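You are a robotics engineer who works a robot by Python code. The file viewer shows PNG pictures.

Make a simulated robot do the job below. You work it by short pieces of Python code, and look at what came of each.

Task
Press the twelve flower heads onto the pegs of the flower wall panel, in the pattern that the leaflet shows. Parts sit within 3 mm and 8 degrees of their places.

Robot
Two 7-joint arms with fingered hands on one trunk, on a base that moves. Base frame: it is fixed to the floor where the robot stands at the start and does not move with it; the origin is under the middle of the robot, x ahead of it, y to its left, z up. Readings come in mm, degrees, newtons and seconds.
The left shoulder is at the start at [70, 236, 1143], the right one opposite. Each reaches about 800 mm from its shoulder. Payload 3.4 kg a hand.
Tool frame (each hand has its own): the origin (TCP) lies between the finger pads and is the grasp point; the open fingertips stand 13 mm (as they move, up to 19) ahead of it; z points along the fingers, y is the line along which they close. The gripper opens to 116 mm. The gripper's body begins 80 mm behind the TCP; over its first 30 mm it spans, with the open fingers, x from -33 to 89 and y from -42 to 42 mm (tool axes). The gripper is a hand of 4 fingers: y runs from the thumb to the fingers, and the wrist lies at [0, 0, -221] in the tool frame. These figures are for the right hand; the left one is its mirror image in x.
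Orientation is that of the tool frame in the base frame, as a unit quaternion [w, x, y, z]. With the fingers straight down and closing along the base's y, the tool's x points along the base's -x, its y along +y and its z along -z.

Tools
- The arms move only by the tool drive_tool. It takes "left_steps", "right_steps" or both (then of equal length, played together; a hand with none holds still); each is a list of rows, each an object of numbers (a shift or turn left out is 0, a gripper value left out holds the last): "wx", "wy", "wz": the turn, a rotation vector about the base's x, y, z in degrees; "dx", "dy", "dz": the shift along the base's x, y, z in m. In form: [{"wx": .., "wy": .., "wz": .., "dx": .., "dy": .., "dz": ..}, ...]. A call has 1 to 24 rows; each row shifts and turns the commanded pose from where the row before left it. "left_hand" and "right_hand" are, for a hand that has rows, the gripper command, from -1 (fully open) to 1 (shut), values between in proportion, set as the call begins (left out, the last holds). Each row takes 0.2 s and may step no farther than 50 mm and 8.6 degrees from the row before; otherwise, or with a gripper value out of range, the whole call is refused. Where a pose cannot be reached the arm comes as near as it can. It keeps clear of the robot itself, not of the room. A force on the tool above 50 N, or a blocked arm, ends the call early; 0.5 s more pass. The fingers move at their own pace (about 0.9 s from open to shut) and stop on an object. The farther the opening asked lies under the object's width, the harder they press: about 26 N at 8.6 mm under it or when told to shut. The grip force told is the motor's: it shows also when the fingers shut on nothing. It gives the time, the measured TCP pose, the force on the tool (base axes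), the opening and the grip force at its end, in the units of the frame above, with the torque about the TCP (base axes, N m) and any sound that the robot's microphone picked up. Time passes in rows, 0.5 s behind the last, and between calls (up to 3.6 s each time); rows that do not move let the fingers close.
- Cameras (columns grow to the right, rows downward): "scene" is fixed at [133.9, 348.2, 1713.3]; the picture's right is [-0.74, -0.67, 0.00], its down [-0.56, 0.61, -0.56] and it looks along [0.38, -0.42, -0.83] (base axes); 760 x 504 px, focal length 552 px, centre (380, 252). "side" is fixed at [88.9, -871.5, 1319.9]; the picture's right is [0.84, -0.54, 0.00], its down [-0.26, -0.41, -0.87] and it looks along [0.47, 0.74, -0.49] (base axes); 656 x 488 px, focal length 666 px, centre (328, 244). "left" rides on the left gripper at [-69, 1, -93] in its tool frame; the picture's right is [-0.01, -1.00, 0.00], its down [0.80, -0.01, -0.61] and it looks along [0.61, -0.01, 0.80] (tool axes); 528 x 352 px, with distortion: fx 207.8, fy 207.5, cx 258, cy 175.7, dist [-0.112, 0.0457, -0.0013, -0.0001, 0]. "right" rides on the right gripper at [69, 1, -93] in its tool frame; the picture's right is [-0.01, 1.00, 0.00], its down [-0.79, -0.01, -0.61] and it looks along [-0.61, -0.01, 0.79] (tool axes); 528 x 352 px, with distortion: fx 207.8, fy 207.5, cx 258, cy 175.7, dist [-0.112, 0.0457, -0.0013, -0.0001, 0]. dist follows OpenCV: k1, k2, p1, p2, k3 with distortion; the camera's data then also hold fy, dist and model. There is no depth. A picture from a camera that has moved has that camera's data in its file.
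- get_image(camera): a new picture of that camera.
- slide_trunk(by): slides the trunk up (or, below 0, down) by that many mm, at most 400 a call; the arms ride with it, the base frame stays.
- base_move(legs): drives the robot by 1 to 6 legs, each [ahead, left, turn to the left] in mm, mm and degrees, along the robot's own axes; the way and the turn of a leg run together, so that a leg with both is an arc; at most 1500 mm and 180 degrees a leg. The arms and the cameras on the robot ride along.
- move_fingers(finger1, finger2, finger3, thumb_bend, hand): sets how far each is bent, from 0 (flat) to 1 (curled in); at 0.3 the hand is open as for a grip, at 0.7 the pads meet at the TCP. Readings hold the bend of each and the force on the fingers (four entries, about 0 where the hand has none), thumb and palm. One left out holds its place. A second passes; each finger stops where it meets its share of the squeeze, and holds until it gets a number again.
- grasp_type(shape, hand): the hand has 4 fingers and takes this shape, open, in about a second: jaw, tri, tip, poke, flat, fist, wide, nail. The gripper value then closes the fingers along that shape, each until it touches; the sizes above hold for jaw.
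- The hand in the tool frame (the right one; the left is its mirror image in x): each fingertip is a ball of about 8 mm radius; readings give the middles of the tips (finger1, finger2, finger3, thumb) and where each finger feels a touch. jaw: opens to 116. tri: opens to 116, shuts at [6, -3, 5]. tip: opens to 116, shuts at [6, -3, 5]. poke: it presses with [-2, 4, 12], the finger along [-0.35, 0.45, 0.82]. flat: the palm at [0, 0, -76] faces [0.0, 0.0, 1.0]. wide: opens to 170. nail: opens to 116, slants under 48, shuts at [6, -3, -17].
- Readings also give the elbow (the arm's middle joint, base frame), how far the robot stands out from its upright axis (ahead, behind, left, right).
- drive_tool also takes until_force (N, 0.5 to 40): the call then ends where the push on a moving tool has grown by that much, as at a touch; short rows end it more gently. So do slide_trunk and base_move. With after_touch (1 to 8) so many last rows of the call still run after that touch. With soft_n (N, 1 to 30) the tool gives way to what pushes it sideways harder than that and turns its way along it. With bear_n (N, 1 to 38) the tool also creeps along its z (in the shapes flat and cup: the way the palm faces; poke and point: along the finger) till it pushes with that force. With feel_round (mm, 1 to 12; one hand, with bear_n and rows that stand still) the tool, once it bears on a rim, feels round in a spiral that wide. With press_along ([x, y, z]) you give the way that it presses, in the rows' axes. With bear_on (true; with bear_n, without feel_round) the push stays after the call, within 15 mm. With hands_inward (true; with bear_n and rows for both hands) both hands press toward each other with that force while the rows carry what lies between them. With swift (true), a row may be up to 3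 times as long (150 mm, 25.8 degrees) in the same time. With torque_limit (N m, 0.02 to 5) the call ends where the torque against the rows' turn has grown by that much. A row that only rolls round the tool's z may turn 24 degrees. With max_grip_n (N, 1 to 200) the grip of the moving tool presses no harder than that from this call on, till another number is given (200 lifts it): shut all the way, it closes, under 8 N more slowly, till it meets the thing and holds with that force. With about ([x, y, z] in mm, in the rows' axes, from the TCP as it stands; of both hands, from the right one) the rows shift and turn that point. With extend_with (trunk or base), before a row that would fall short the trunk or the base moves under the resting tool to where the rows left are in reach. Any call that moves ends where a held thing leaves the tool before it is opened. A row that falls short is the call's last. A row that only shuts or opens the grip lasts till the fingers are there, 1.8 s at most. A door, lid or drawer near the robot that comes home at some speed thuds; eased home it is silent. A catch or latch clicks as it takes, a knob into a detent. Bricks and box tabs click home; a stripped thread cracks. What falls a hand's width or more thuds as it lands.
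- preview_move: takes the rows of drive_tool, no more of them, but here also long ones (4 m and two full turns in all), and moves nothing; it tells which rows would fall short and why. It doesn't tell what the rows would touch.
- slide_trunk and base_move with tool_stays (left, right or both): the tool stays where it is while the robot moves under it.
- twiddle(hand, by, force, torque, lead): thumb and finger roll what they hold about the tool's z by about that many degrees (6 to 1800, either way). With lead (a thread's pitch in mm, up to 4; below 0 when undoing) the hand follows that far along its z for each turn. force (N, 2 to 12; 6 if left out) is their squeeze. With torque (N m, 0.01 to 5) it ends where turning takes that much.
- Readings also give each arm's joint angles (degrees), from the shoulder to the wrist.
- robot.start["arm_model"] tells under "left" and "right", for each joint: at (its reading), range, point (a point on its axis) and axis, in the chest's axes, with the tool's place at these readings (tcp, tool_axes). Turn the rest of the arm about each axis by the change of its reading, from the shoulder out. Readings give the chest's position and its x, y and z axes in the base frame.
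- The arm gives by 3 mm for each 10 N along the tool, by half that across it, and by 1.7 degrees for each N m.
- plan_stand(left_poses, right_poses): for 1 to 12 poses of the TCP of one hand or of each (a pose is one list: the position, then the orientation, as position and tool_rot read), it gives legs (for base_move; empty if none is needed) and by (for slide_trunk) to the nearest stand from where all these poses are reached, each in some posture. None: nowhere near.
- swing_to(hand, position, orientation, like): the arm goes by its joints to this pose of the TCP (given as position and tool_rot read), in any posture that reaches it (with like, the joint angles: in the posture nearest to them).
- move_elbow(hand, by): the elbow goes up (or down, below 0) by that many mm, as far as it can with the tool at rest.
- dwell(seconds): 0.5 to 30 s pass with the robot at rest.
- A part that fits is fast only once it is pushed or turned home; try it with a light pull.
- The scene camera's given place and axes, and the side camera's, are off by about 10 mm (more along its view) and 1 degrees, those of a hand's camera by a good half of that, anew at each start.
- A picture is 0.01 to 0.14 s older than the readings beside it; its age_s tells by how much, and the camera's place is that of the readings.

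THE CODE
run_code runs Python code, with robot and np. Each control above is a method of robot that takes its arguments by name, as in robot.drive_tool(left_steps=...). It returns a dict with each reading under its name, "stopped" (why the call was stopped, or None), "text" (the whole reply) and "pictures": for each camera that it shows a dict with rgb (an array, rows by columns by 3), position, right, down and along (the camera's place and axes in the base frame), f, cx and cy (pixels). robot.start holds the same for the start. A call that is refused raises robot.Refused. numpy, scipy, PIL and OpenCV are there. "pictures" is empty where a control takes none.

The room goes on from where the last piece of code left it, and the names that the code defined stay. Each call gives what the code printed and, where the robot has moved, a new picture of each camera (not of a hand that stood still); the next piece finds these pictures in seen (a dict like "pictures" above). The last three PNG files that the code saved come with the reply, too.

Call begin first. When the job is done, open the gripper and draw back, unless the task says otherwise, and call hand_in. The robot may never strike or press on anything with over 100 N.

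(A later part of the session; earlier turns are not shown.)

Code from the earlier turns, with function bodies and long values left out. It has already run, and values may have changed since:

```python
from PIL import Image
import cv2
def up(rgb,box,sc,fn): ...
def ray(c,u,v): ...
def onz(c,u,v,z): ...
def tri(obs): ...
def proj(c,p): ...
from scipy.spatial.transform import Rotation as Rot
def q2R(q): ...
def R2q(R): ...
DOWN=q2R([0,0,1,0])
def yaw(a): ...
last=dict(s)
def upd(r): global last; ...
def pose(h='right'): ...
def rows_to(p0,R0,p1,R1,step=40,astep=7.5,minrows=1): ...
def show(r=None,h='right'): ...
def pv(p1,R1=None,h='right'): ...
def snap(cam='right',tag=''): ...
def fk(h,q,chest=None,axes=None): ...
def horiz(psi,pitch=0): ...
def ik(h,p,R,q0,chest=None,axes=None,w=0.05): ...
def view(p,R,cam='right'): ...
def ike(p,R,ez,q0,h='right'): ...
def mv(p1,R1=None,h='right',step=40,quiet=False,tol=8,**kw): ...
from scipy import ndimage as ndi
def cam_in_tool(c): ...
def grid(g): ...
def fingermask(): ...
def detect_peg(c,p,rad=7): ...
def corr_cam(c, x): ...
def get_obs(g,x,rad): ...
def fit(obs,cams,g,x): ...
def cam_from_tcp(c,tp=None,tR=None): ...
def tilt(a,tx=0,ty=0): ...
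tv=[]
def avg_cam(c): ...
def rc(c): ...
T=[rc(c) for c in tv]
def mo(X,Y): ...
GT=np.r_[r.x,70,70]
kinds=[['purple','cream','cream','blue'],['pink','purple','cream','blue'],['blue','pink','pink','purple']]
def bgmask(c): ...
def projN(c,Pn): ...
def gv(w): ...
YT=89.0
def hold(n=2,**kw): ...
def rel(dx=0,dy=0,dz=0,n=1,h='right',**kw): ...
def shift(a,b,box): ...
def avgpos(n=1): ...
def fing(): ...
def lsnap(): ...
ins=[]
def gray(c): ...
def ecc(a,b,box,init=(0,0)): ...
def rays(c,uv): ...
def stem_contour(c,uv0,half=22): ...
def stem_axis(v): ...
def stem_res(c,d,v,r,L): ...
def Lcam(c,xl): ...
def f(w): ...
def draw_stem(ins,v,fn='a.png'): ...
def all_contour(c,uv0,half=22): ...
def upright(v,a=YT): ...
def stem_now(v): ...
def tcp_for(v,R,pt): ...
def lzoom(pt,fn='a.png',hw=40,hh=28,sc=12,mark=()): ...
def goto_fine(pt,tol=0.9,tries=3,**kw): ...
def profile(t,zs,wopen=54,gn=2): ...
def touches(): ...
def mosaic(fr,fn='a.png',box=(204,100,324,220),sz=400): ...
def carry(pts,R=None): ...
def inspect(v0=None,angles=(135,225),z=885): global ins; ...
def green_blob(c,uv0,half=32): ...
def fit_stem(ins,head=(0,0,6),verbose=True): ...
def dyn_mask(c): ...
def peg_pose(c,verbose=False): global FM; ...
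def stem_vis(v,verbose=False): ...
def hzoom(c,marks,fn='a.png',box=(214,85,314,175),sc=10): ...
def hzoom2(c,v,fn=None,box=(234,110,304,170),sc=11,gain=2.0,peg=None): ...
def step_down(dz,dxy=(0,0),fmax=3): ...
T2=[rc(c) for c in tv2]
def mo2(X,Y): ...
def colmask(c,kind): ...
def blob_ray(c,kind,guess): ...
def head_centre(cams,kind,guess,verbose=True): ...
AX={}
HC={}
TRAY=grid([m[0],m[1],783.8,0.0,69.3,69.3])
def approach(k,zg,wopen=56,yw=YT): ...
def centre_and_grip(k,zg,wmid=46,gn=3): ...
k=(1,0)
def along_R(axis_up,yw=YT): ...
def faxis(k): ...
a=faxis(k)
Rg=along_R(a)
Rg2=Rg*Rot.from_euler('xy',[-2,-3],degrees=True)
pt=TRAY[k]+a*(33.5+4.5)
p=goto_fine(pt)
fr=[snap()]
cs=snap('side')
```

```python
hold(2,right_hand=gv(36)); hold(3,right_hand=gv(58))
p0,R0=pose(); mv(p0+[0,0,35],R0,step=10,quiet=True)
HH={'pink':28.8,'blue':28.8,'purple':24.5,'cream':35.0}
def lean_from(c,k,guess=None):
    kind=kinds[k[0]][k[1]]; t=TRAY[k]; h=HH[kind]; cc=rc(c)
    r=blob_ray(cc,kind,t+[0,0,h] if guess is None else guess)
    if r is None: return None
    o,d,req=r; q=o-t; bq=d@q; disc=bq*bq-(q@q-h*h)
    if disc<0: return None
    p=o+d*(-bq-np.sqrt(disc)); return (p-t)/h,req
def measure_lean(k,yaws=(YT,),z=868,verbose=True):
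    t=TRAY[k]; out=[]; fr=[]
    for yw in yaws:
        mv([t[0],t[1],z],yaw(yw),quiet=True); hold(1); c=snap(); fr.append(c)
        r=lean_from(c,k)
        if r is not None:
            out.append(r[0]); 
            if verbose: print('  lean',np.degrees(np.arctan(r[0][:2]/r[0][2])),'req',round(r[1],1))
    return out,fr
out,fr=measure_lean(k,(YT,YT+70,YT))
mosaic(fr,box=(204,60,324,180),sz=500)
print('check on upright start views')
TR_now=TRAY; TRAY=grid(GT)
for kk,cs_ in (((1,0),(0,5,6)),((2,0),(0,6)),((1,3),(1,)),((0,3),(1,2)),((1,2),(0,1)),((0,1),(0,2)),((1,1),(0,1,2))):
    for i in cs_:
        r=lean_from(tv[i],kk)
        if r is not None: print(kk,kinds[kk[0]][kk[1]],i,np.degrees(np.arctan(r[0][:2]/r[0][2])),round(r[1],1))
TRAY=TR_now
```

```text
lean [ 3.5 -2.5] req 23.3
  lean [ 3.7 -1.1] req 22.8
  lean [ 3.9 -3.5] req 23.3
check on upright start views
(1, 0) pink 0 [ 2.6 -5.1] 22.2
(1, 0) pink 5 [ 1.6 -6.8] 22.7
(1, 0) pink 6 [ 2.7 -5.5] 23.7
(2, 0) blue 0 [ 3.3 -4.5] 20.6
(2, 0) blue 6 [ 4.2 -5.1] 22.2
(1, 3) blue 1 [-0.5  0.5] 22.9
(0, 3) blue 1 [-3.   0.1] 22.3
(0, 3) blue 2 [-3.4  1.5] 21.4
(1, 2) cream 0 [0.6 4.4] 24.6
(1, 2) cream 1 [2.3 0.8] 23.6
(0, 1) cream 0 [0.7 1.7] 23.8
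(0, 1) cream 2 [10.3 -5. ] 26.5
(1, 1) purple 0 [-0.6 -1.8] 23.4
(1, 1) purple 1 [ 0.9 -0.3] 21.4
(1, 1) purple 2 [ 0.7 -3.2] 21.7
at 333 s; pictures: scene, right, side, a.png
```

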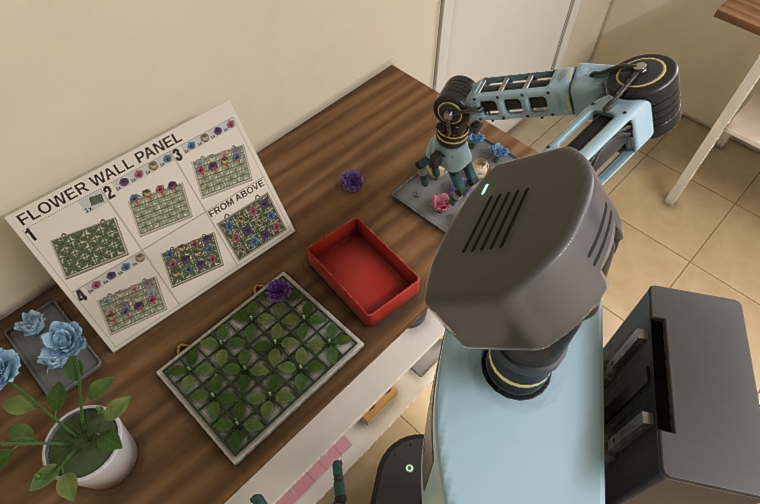

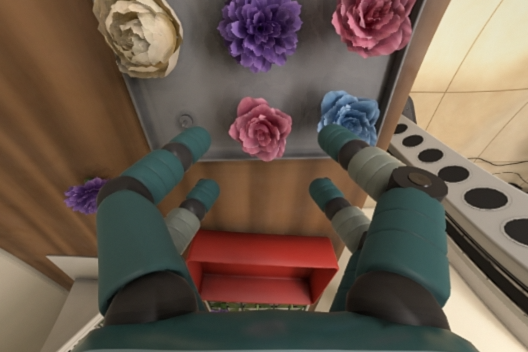

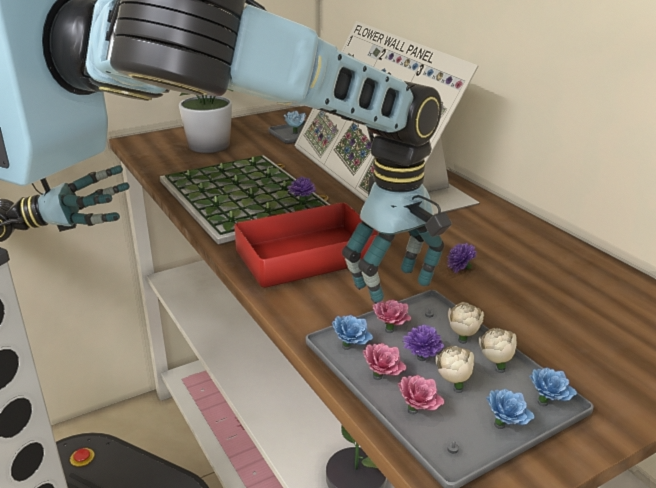

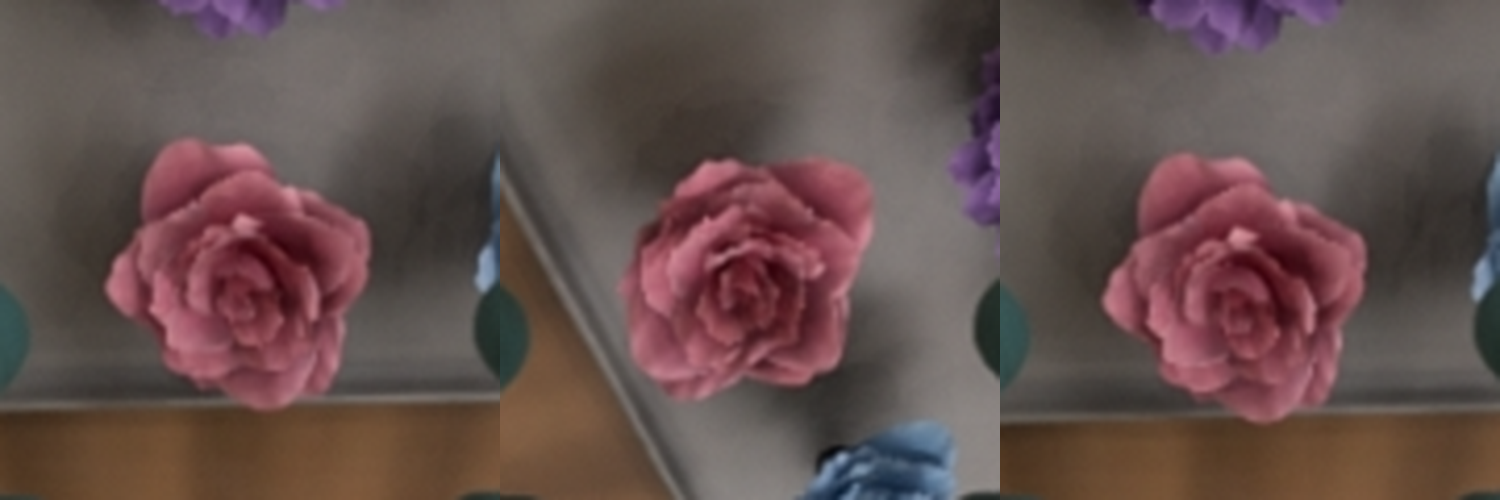

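```python
def rectify(cc,centre,axis,kind,rot=0,half=34,res=0.5):
    Rr=along_R(axis,0)*DOWN.inv()*Rot.from_euler('z',rot,degrees=True)
    gq=np.arange(-half,half+res,res); X,Y=np.meshgrid(gq,gq,indexing='ij')
    Pn=centre+Rr.apply(np.c_[-X.ravel(),-Y.ravel(),0*X.ravel()])
    u,v=projN(cc,Pn); u=u.reshape(X.shape).astype('f'); v=v.reshape(X.shape).astype('f')
    im=cv2.remap(cc['rgb'],u,v,cv2.INTER_CUBIC); m=cv2.remap(colmask(cc,kind).astype('f'),u,v,cv2.INTER_LINEAR)
    m*=np.hypot(X,Y)<31
    return im,m
def feat(im,m):
    g=im.astype('f').sum(2); w=(m>0.5).astype('f'); bl=lambda a,s:cv2.GaussianBlur(a,(0,0),s)
    g=np.log(g+20); loc=bl(g*w,7)/(bl(w,7)+1e-3); d=(g-loc)*ndi.binary_erosion(w,iterations=2)
    d=bl(d.astype('f'),1.0); d/=d[w>0].std()+1e-6
    return (d*0.35+bl(m,1.5)*1.0).astype('f')
TR0=grid(GT); Z=np.array([0,0,1.])
def make_ref(i,kk):
    kind=kinds[kk[0]][kk[1]]; cc=T[i]; r=blob_ray(cc,kind,TR0[kk]+[0,0,HH[kind]]); o,d,_=r; z=TR0[kk][2]+HH[kind]
    cen=o+d*(z-o[2])/d[2]; return dict(img=rectify(cc,cen,Z,kind),view=d)
REF={'rose':[make_ref(6,(1,0)),make_ref(1,(1,3))],'purple':[make_ref(0,(1,1))],'cream':[make_ref(0,(1,2)),make_ref(0,(0,1))]}
def yaw_of(cc,kind,centre,axis=Z,rng=60,show_fn=None):
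    refs=REF['rose' if kind in('pink','blue') else kind]; angs=np.arange(-rng,rng+0.1,2); best=None
    im,m=rectify(cc,centre,axis,kind); F0=feat(im,m); n=F0.shape[0]
    sc=np.zeros((len(refs),len(angs)))
    for j,a_ in enumerate(angs):
        M=cv2.getRotationMatrix2D((n//2,n//2),-a_,1); Fr=cv2.warpAffine(F0,M,(n,n))
        for i,r in enumerate(refs):
            sc[i,j]=cv2.matchTemplate(Fr,feat(*r['img'])[7:-7,7:-7],cv2.TM_CCOEFF_NORMED).max()
    s_=sc.mean(0); j=np.argmax(s_)
    if show_fn:
        W=Image.new('RGB',(411*(2+len(refs)),411))
        for i,a_ in enumerate([im,rectify(cc,centre,axis,kind,angs[j])[0]]+[r['img'][0] for r in refs]): W.paste(Image.fromarray(a_).resize((411,411),Image.BICUBIC),(411*i,0))
        W.save(show_fn)
    return float(angs[j]-1.0),round(float(s_[j]),3),angs[sc.argmax(1)]-1
for c,ax_ in zip(fr,out): print(yaw_of(rc(c),'pink',TRAY[k]+ax_*28.8,show_fn='a.png'))
for kk in HC:
    if kk==k: continue
    kind=kinds[kk[0]][kk[1]]; res_=[]
    for cc in T2:
        r=blob_ray(cc,kind,HC[kk])
        if r is None or not 20<r[2]<26 or r[1]@-faxis(kk)<0.8: continue
        o,d,_=r; res_.append(yaw_of(cc,kind,o+d*(HC[kk][2]-o[2])/d[2],faxis(kk))[:2])
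    print(kk,kind,res_)
```

```text
(-17.0, 0.944, array([-17., -17.]))
(-13.0, 0.858, array([-11., -13.]))
(-17.0, 0.943, array([-17., -17.]))
(2, 0) blue [(5.0, 0.814), (1.0, 0.921)]
(2, 1) pink [(3.0, 0.892), (1.0, 0.892)]
(2, 2) pink [(3.0, 0.894)]
(0, 3) blue [(-3.0, 0.809), (1.0, 0.744)]
(1, 3) blue [(1.0, 0.872)]
(0, 1) cream [(13.0, 0.752)]
(0, 2) cream [(-3.0, 0.777), (-61.0, 0.695)]
(1, 2) cream [(1.0, 0.753)]
(1, 1) purple [(-1.0, 0.957), (-49.0, 0.737)]
at 333 s; pictures: a.png
```

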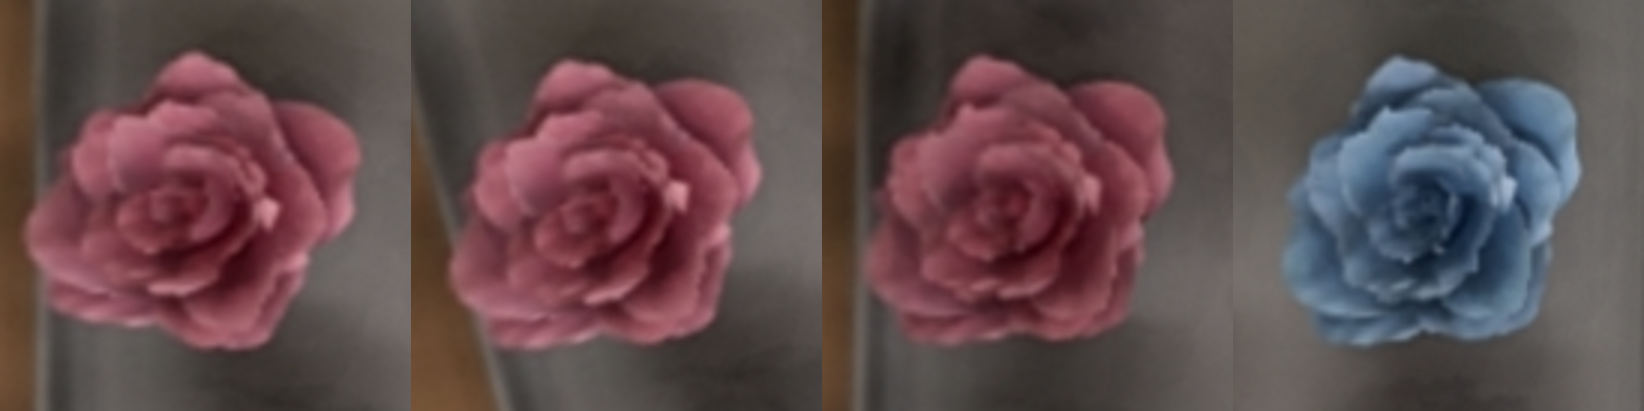

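```python
GR={'pink':dict(h=33.0,extra=[-4,-2],bias=[1.5,-3]),'blue':dict(h=33.0,extra=[-4,-2],bias=[1.5,-3]),'purple':dict(h=29.5,extra=[0,0],bias=[0,-1]),'cream':dict(h=41,extra=[0,0],bias=[0,1])}
def plan_grasp(k,ax_,fy):
    kind=kinds[k[0]][k[1]]; G=GR[kind]; b=Rot.from_euler('z',fy,degrees=True).apply(np.r_[np.tan(np.radians(G['bias'])),0])
    a=ax_/ax_[2]-b; a/=np.linalg.norm(a)
    R=along_R(a,YT+fy)*Rot.from_euler('xy',G['extra'],degrees=True)
    cen=TRAY[k]+ax_*HH[kind]+a*(G['h']-HH[kind])
    return cen-R.apply([0,0,4.5]),R,a
def descend(pt,R,wopen=56):
    up_=-R.apply([0,0,1.])
    mv(pt+up_*32,R,step=15,quiet=True,right_hand=gv(wopen)); 
    c,p=avgpos(); rel(*(pt-p),n=4,until_force=2.5)
    if last['stopped']: show(); raise RuntimeError('touch on the way down')
    c,p=avgpos()
    if np.linalg.norm(pt-p)>1.5: rel(*((pt-p)*0.7)); c,p=avgpos()
    print('grasp err',p-pt); return c
ax_=np.mean(out,0); ax_/=np.linalg.norm(ax_); fy=-16
pt,Rg,a=plan_grasp(k,ax_,fy)
fr=[descend(pt,Rg)]
hold(1,right_hand=1,max_grip_n=3); hold(1); fing(); touches(); fr.append(snap())
mosaic(fr,sz=500)
cs=snap('side'); up(cs['rgb'],(335,250,465,360),8,'b.png')
```

```text
grasp err [-0.7 -0.2 -0.1]
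w 35.4 g 2.9 ff [2.2, 2.2, 2.1, 0.0, 2.0, 0.1] tips [[18.8, 24.6, 5.5], [-18.9, 27.1, 3.6], [-19.3, -20.5, 5.1], [17.5, -27.1, 4.0]] F [0.0, 0.2, 1.4] T [-0.04, 0.0, -0.02]
     touch-tip [[-3.9, -5.1, 2.4], [3.1, -4.9, 0.1], [5.1, 5.0, 0.2], [-2.4, 5.7, 1.7]]
at 338 s; pictures: scene, right, side, a.png, b.png
```

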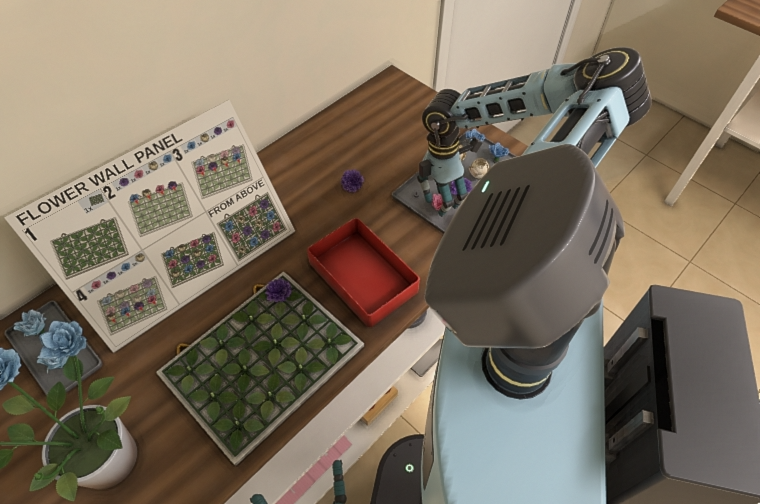

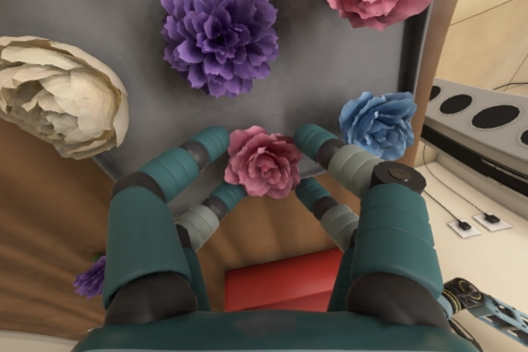

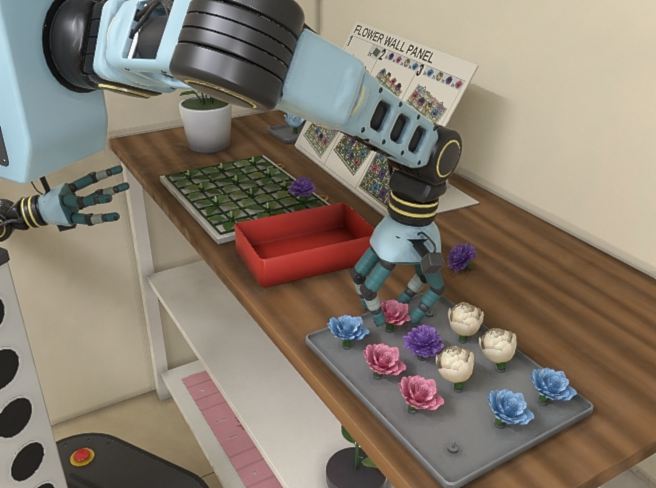

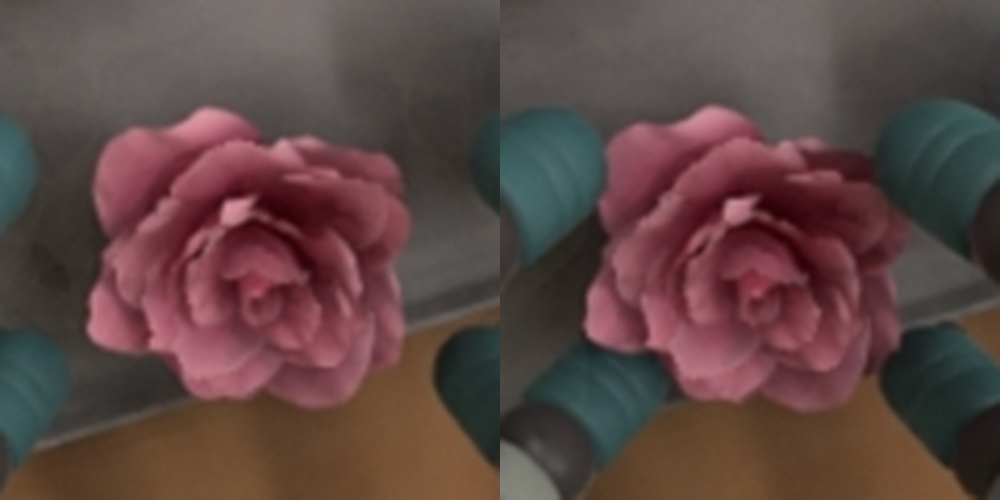

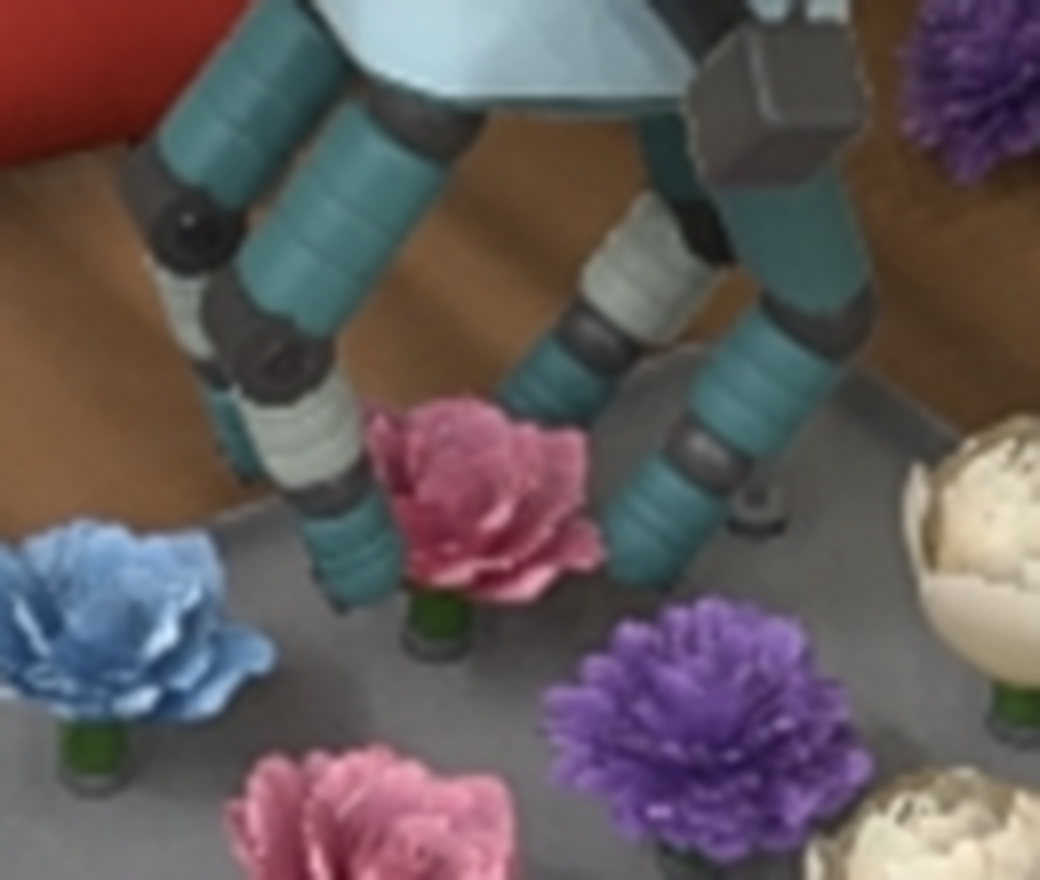

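```python
def tray_shift(a,b):
    return np.round(ecc(a,b,(425,455,475,488))[0],2),np.round(ecc(a,b,(300,325,330,360))[0],2)
def lift_off():
    s0=snap('side')
    for dz in (4,4,6):
        rel(0,0,dz,n=2); s1=snap('side')
        try: sh=tray_shift(s0,s1)
        except Exception: sh=(np.zeros(2),np.zeros(2))
        print('  lift',last['right_force'],sh)
        if max(np.abs(sh[0]).max(),np.abs(sh[1]).max())>0.7: raise RuntimeError('tray moves')
    rel(0,0,30,n=3)
lift_off(); fr.append(snap()); fing()
hold(3,right_hand=1,max_grip_n=6); fing(); touches(); fr.append(snap())
mosaic(fr[1:],sz=500)
```

```text
lift [-0.6, -0.1, -0.5] (array([-0. , -0.1]), array([ 0.1, -0.1]))
  lift [0.3, -0.4, 0.4] (array([ 0. , -0.1]), array([ 0.1, -0.1]))
  lift [0.8, -0.2, 0.8] (array([ 0. , -0.1]), array([ 0.1, -0.1]))
w 34.9 g 2.7 ff [2.0, 2.1, 2.3, 0.0, 2.0, 0.0] tips [[19.2, 22.7, 5.1], [-18.7, 27.0, 4.6], [-19.3, -20.5, 5.1], [18.8, -26.9, 4.4]] F [-0.5, 0.2, -0.8] T [-0.01, -0.03, 0.03]
w 35.2 g 3.9 ff [3.0, 3.0, 2.9, 0.1, 3.0, 0.1] tips [[19.5, 23.2, 4.0], [-18.7, 27.0, 4.6], [-19.0, -20.6, 4.4], [18.8, -26.9, 4.4]] F [-0.7, 0.1, -0.6] T [0.01, 0.01, -0.05]
     touch-tip [[-4.6, -4.4, 3.1], [2.7, -4.5, -0.2], [4.6, 4.7, 1.1], [-2.4, 7.1, 1.7]]
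at 343 s; pictures: scene, right, side, a.png
```

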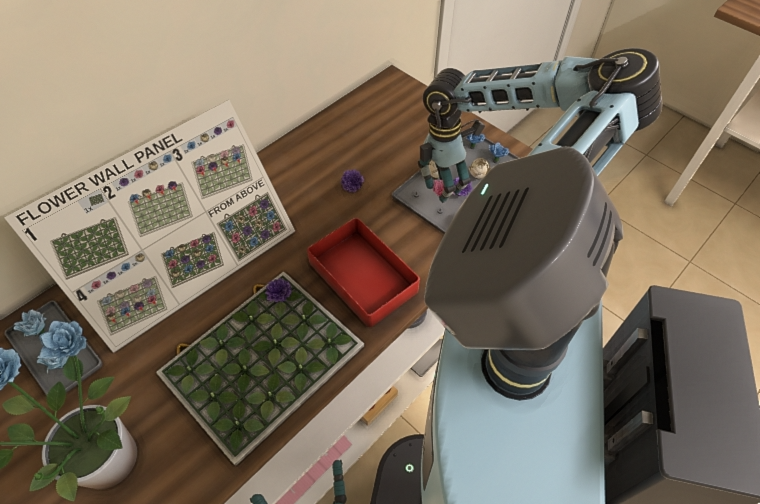

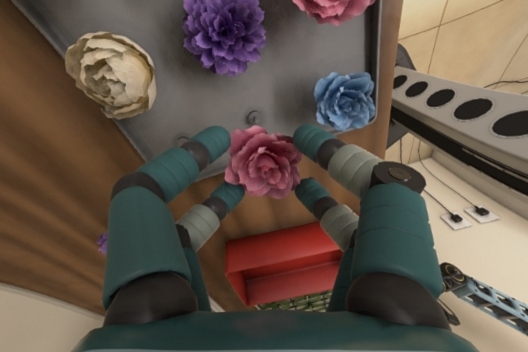

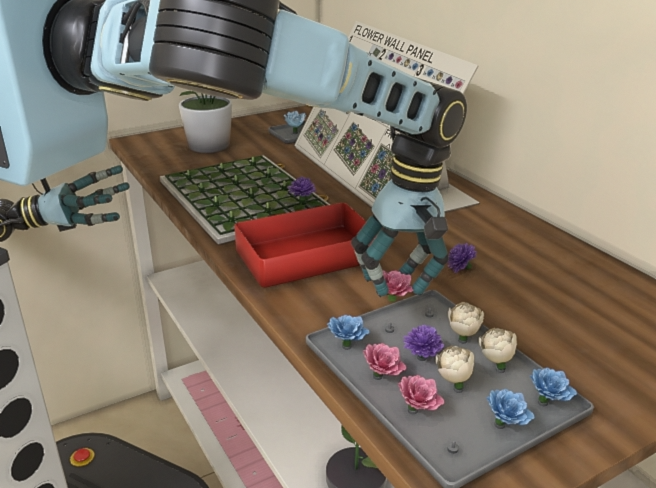

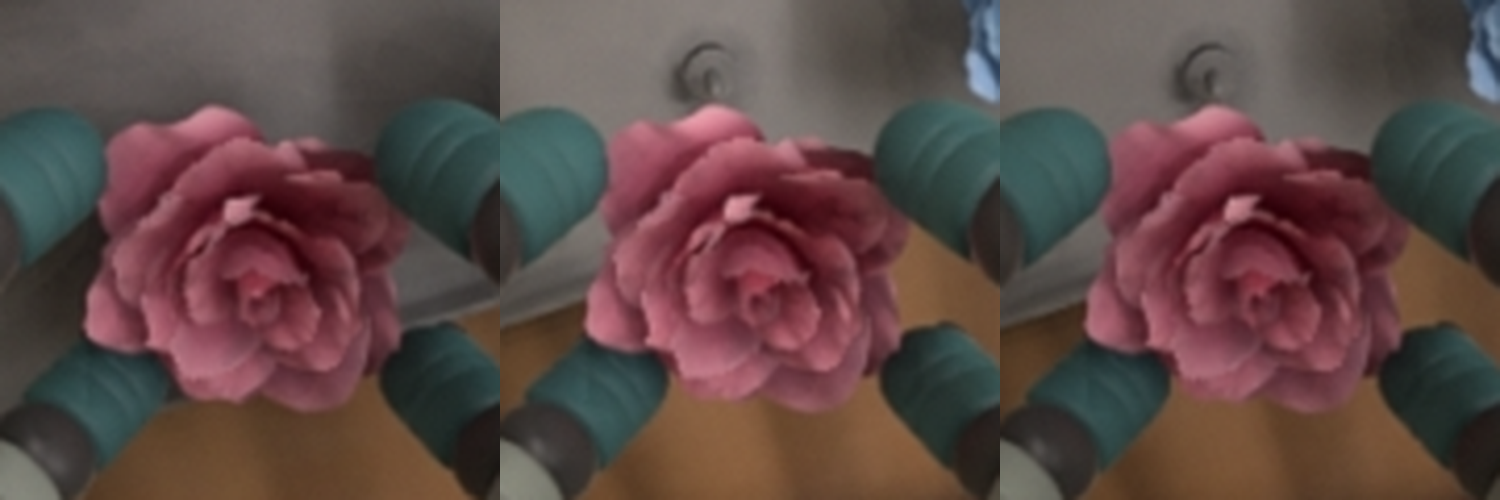

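```python
def to_inspect(gn=8,z=890):
    hold(1,right_hand=1,max_grip_n=gn)
    p=pose()[0]; mv([p[0],p[1],905],quiet=True)
    carry([[615,-230,910],[610,-50,910],[500,150,910]]); fing(); touches()
    tips=np.array(last['right_fingertips'])
    if last['right_width']<15 or min(np.array(last['right_finger forces'])[[0,1,2,4]])<0.3: raise RuntimeError('grip doubtful')
    mv([430,190,900],yaw(115),quiet=True)
    inspect(z=z); cref=snap()
    mv([450,190,910],yaw(150),quiet=True); mv([500,170,910],yaw(YT),quiet=True); fing()
    v=fit_stem(ins); draw_stem(ins,v,'a.png'); return v,cref
v,cref=to_inspect()
mosaic([fr[-1],cref,snap()],'b.png',sz=400)
```

```text
w 33.6 g 6.0 ff [4.8, 5.5, 5.0, 0.0, 4.7, 0.0] tips [[18.5, 21.2, 4.3], [-18.8, 25.9, 4.1], [-18.9, -19.5, 4.1], [18.8, -24.9, 5.2]] F [0.7, -0.8, 0.1] T [-0.03, -0.01, -0.04]
     touch-tip [[-2.8, -2.8, 2.7], [2.9, -5.7, -1.3], [5.3, 3.3, 1.7], [-1.6, 4.5, 0.8]]
right t 355.4 p [388.4 211.9 890.9] rot [  0.2   0.4 175.8] F [-0.6, 0.0, 0.9] T [-0.03, 0.01, 0.0] w 15.5 g 7.8 stop stopped in row 8 (right hand): the held thing left the tool; the commanded pose is now the measured one
clock: 355.4
left_position: [354.1, 290.6, 800.1]
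left_tool_rot: [0.758, 0.136, 0.615, -0.167]
left_force: [0.5, -0.2, 0.2]
left_ft_torque: [0.0, 0.0, -0.03]
left_width: 116.2
left_grip_force: 0.0
left_shape: jaw
left_bend: [0.3, 0.3, 0.3, 0.3]
left_finger forces: [0.1, 0.0, 0.0, 0.0, 0.0, 0.1]
left_fingertips: [[-19.9, 65.7, 5.3], [18.8, 66.6, 5.6], [18.8, -66.4, 4.9], [-20.0, -65.8, 4.6]]
left_joint angles: [-9.1, 53.9, -59.6, 103.0, -154.5, -50.2, -94.6]
left_elbow: [-42.0, 481.1, 963.4]
right_position: [388.4, 211.9, 890.9]
right_tool_rot: [0.002, 0.999, -0.037, -0.001]
right_force: [-0.6, 0.0, 0.9]
right_ft_torque: [-0.03, 0.01, 0.0]
right_width: 15.5
right_grip_force: 7.8
right_shape: jaw
right_bend: [0.73, 0.7, 0.73, 0.65]
right_finger forces: [0.0, 0.1, 0.0, 0.0, 0.0, 0.0]
right_fingertips: [[18.6, 3.9, -0.2], [-18.7, 9.9, 0.5], [-19.0, -3.9, 0.2], [19.8, -12.1, 2.5]]
right_joint angles: [75.2, 21.1, -85.0, 124.5, -101.5, 97.5, 46.5]
right_elbow: [568.1, -32.5, 1080.4]
right joints allow a turn about the tool's z of: [130.0, -220.0]
trunk travel left (down, up): [-651.0, 289.0]
robot x, y, heading: [125.7, 73.4, 30.2]
stands out: [392.0, 263.0, 518.0, 366.0]
chest position: [132.0, 71.5, 1142.7]
chest axes: [[0.8646, 0.5025, -0.0016], [-0.5025, 0.8646, -0.0007], [0.001, 0.0014, 1.0]]
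heard: thud
stopped in row 8 (right hand): the held thing left the tool; the commanded pose is now the measured one
Traceback (most recent call last):
  File "code66", line 12, in <module>
    v,cref=to_inspect()
           ~~~~~~~~~~^^
  File "code66", line 9, in to_inspect
    inspect(z=z); cref=snap()
    ~~~~~~~^^^^^
  File "code47", line 10, in inspect
    mv([INS[0],INS[1],z],yaw(a),quiet=True); hold(1); ins.append(lsnap())
    ~~^^^^^^^^^^^^^^^^^^^^^^^^^^^^^^^^^^^^^
  File "code19", line 14, in mv
    print(r['text']); raise RuntimeError('move short %.1f'%err)
                      ^^^^^^^^^^^^^^^^^^^^^^^^^^^^^^^^^^^^^^^^^
RuntimeError: move short 1.0
at 355 s; pictures: scene, right, side
```

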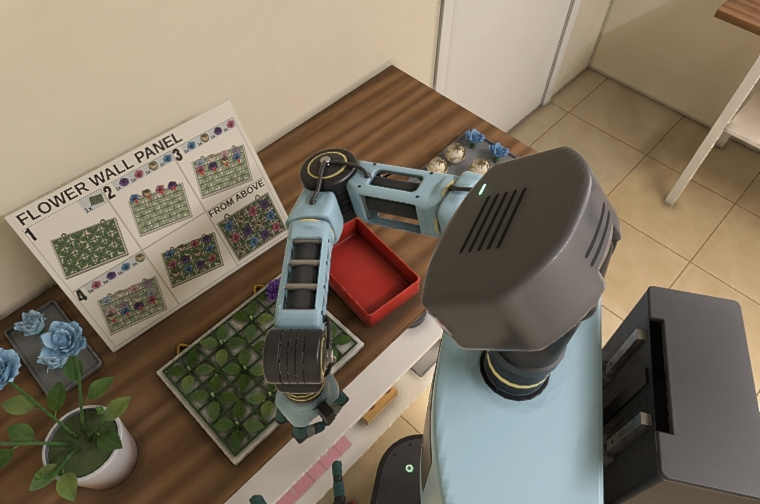

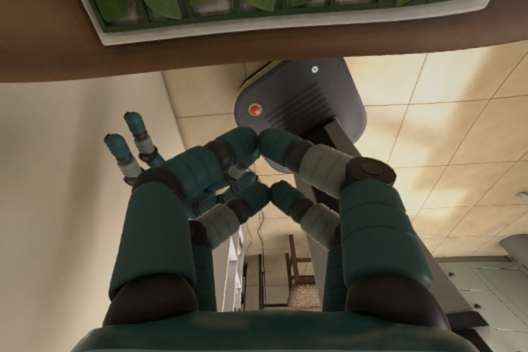

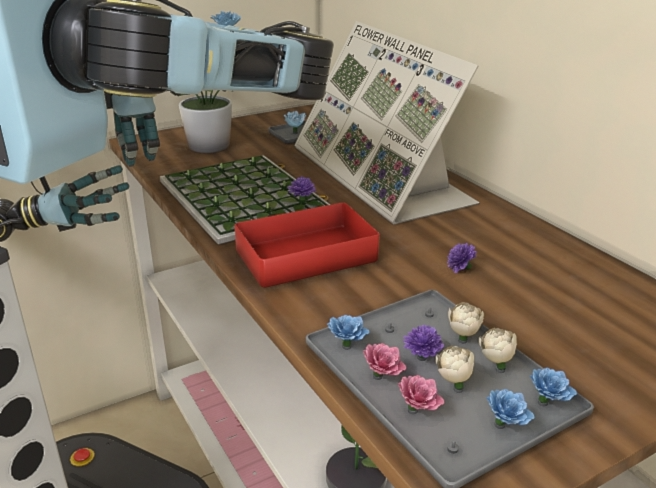

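```python
cl=snap('left'); up(cl['rgb'],(0,0,528,352),2.5,'a.png')
if ins: up(ins[0]['rgb'],(290,0,400,90),8,'b.png')
hold(4,right_hand=-1)
c=snap(); up(c['rgb'],(0,0,528,352),2.5,'c.png')
```

```text
at 358 s; pictures: scene, right, side, a.png, b.png, c.png
```

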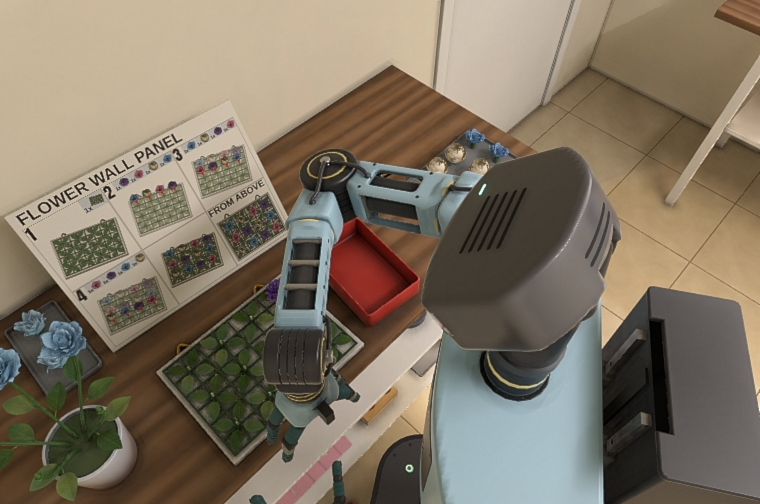

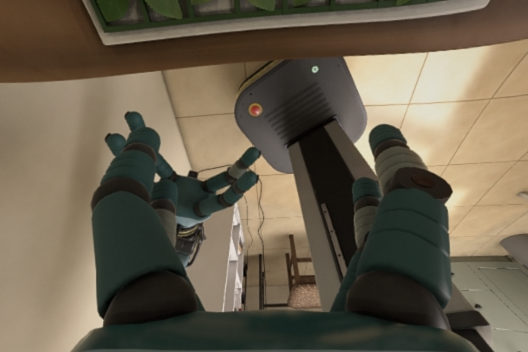

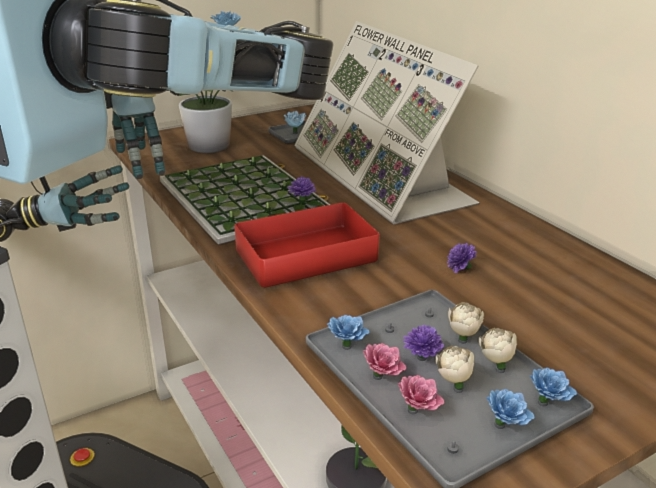

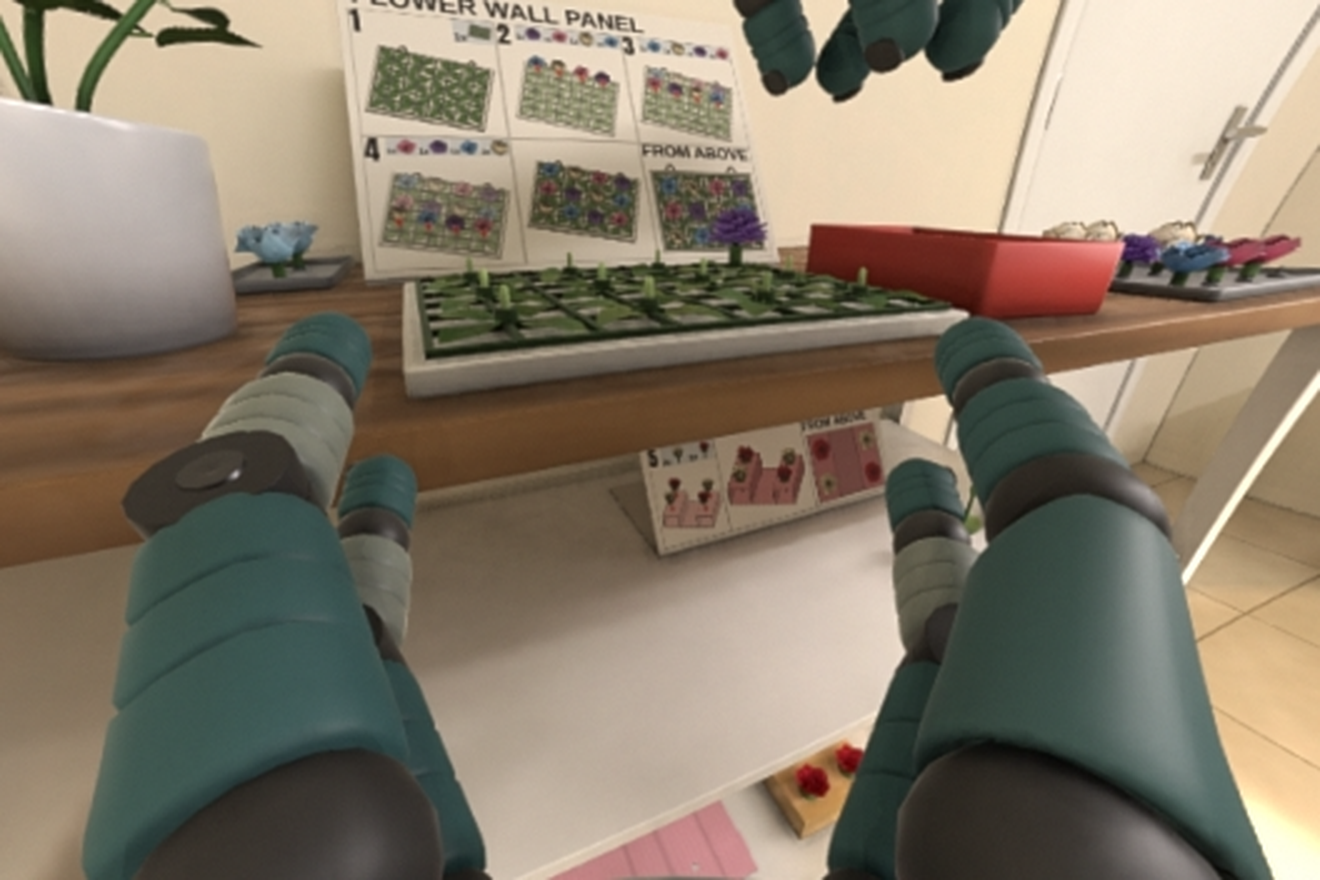

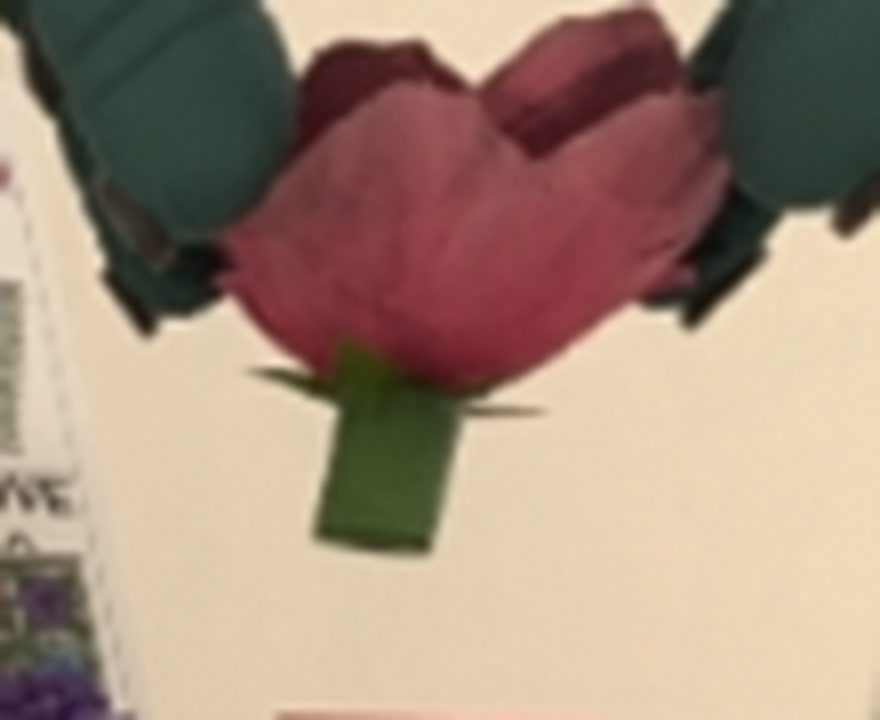

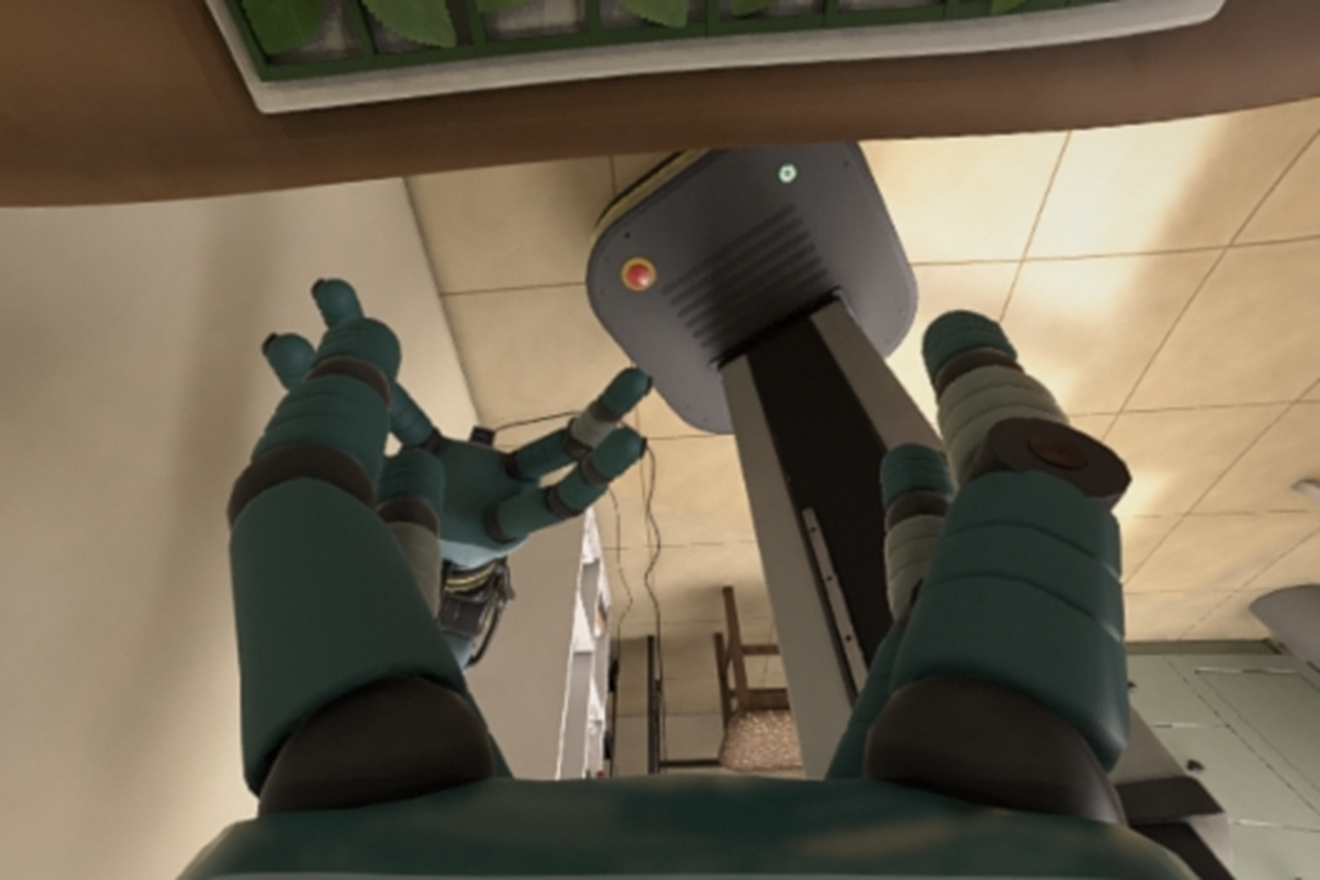

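```python
mv([390,212,910],yaw(89),quiet=True); c1=snap()
mv([385,190,910],tilt(70,-22,8),quiet=True); c2=snap()
up(c1['rgb'],(0,0,528,352),2.5,'a.png'); up(c2['rgb'],(0,0,528,352),2.5,'b.png')
```

```text
at 362 s; pictures: scene, right, side, a.png, b.png
```

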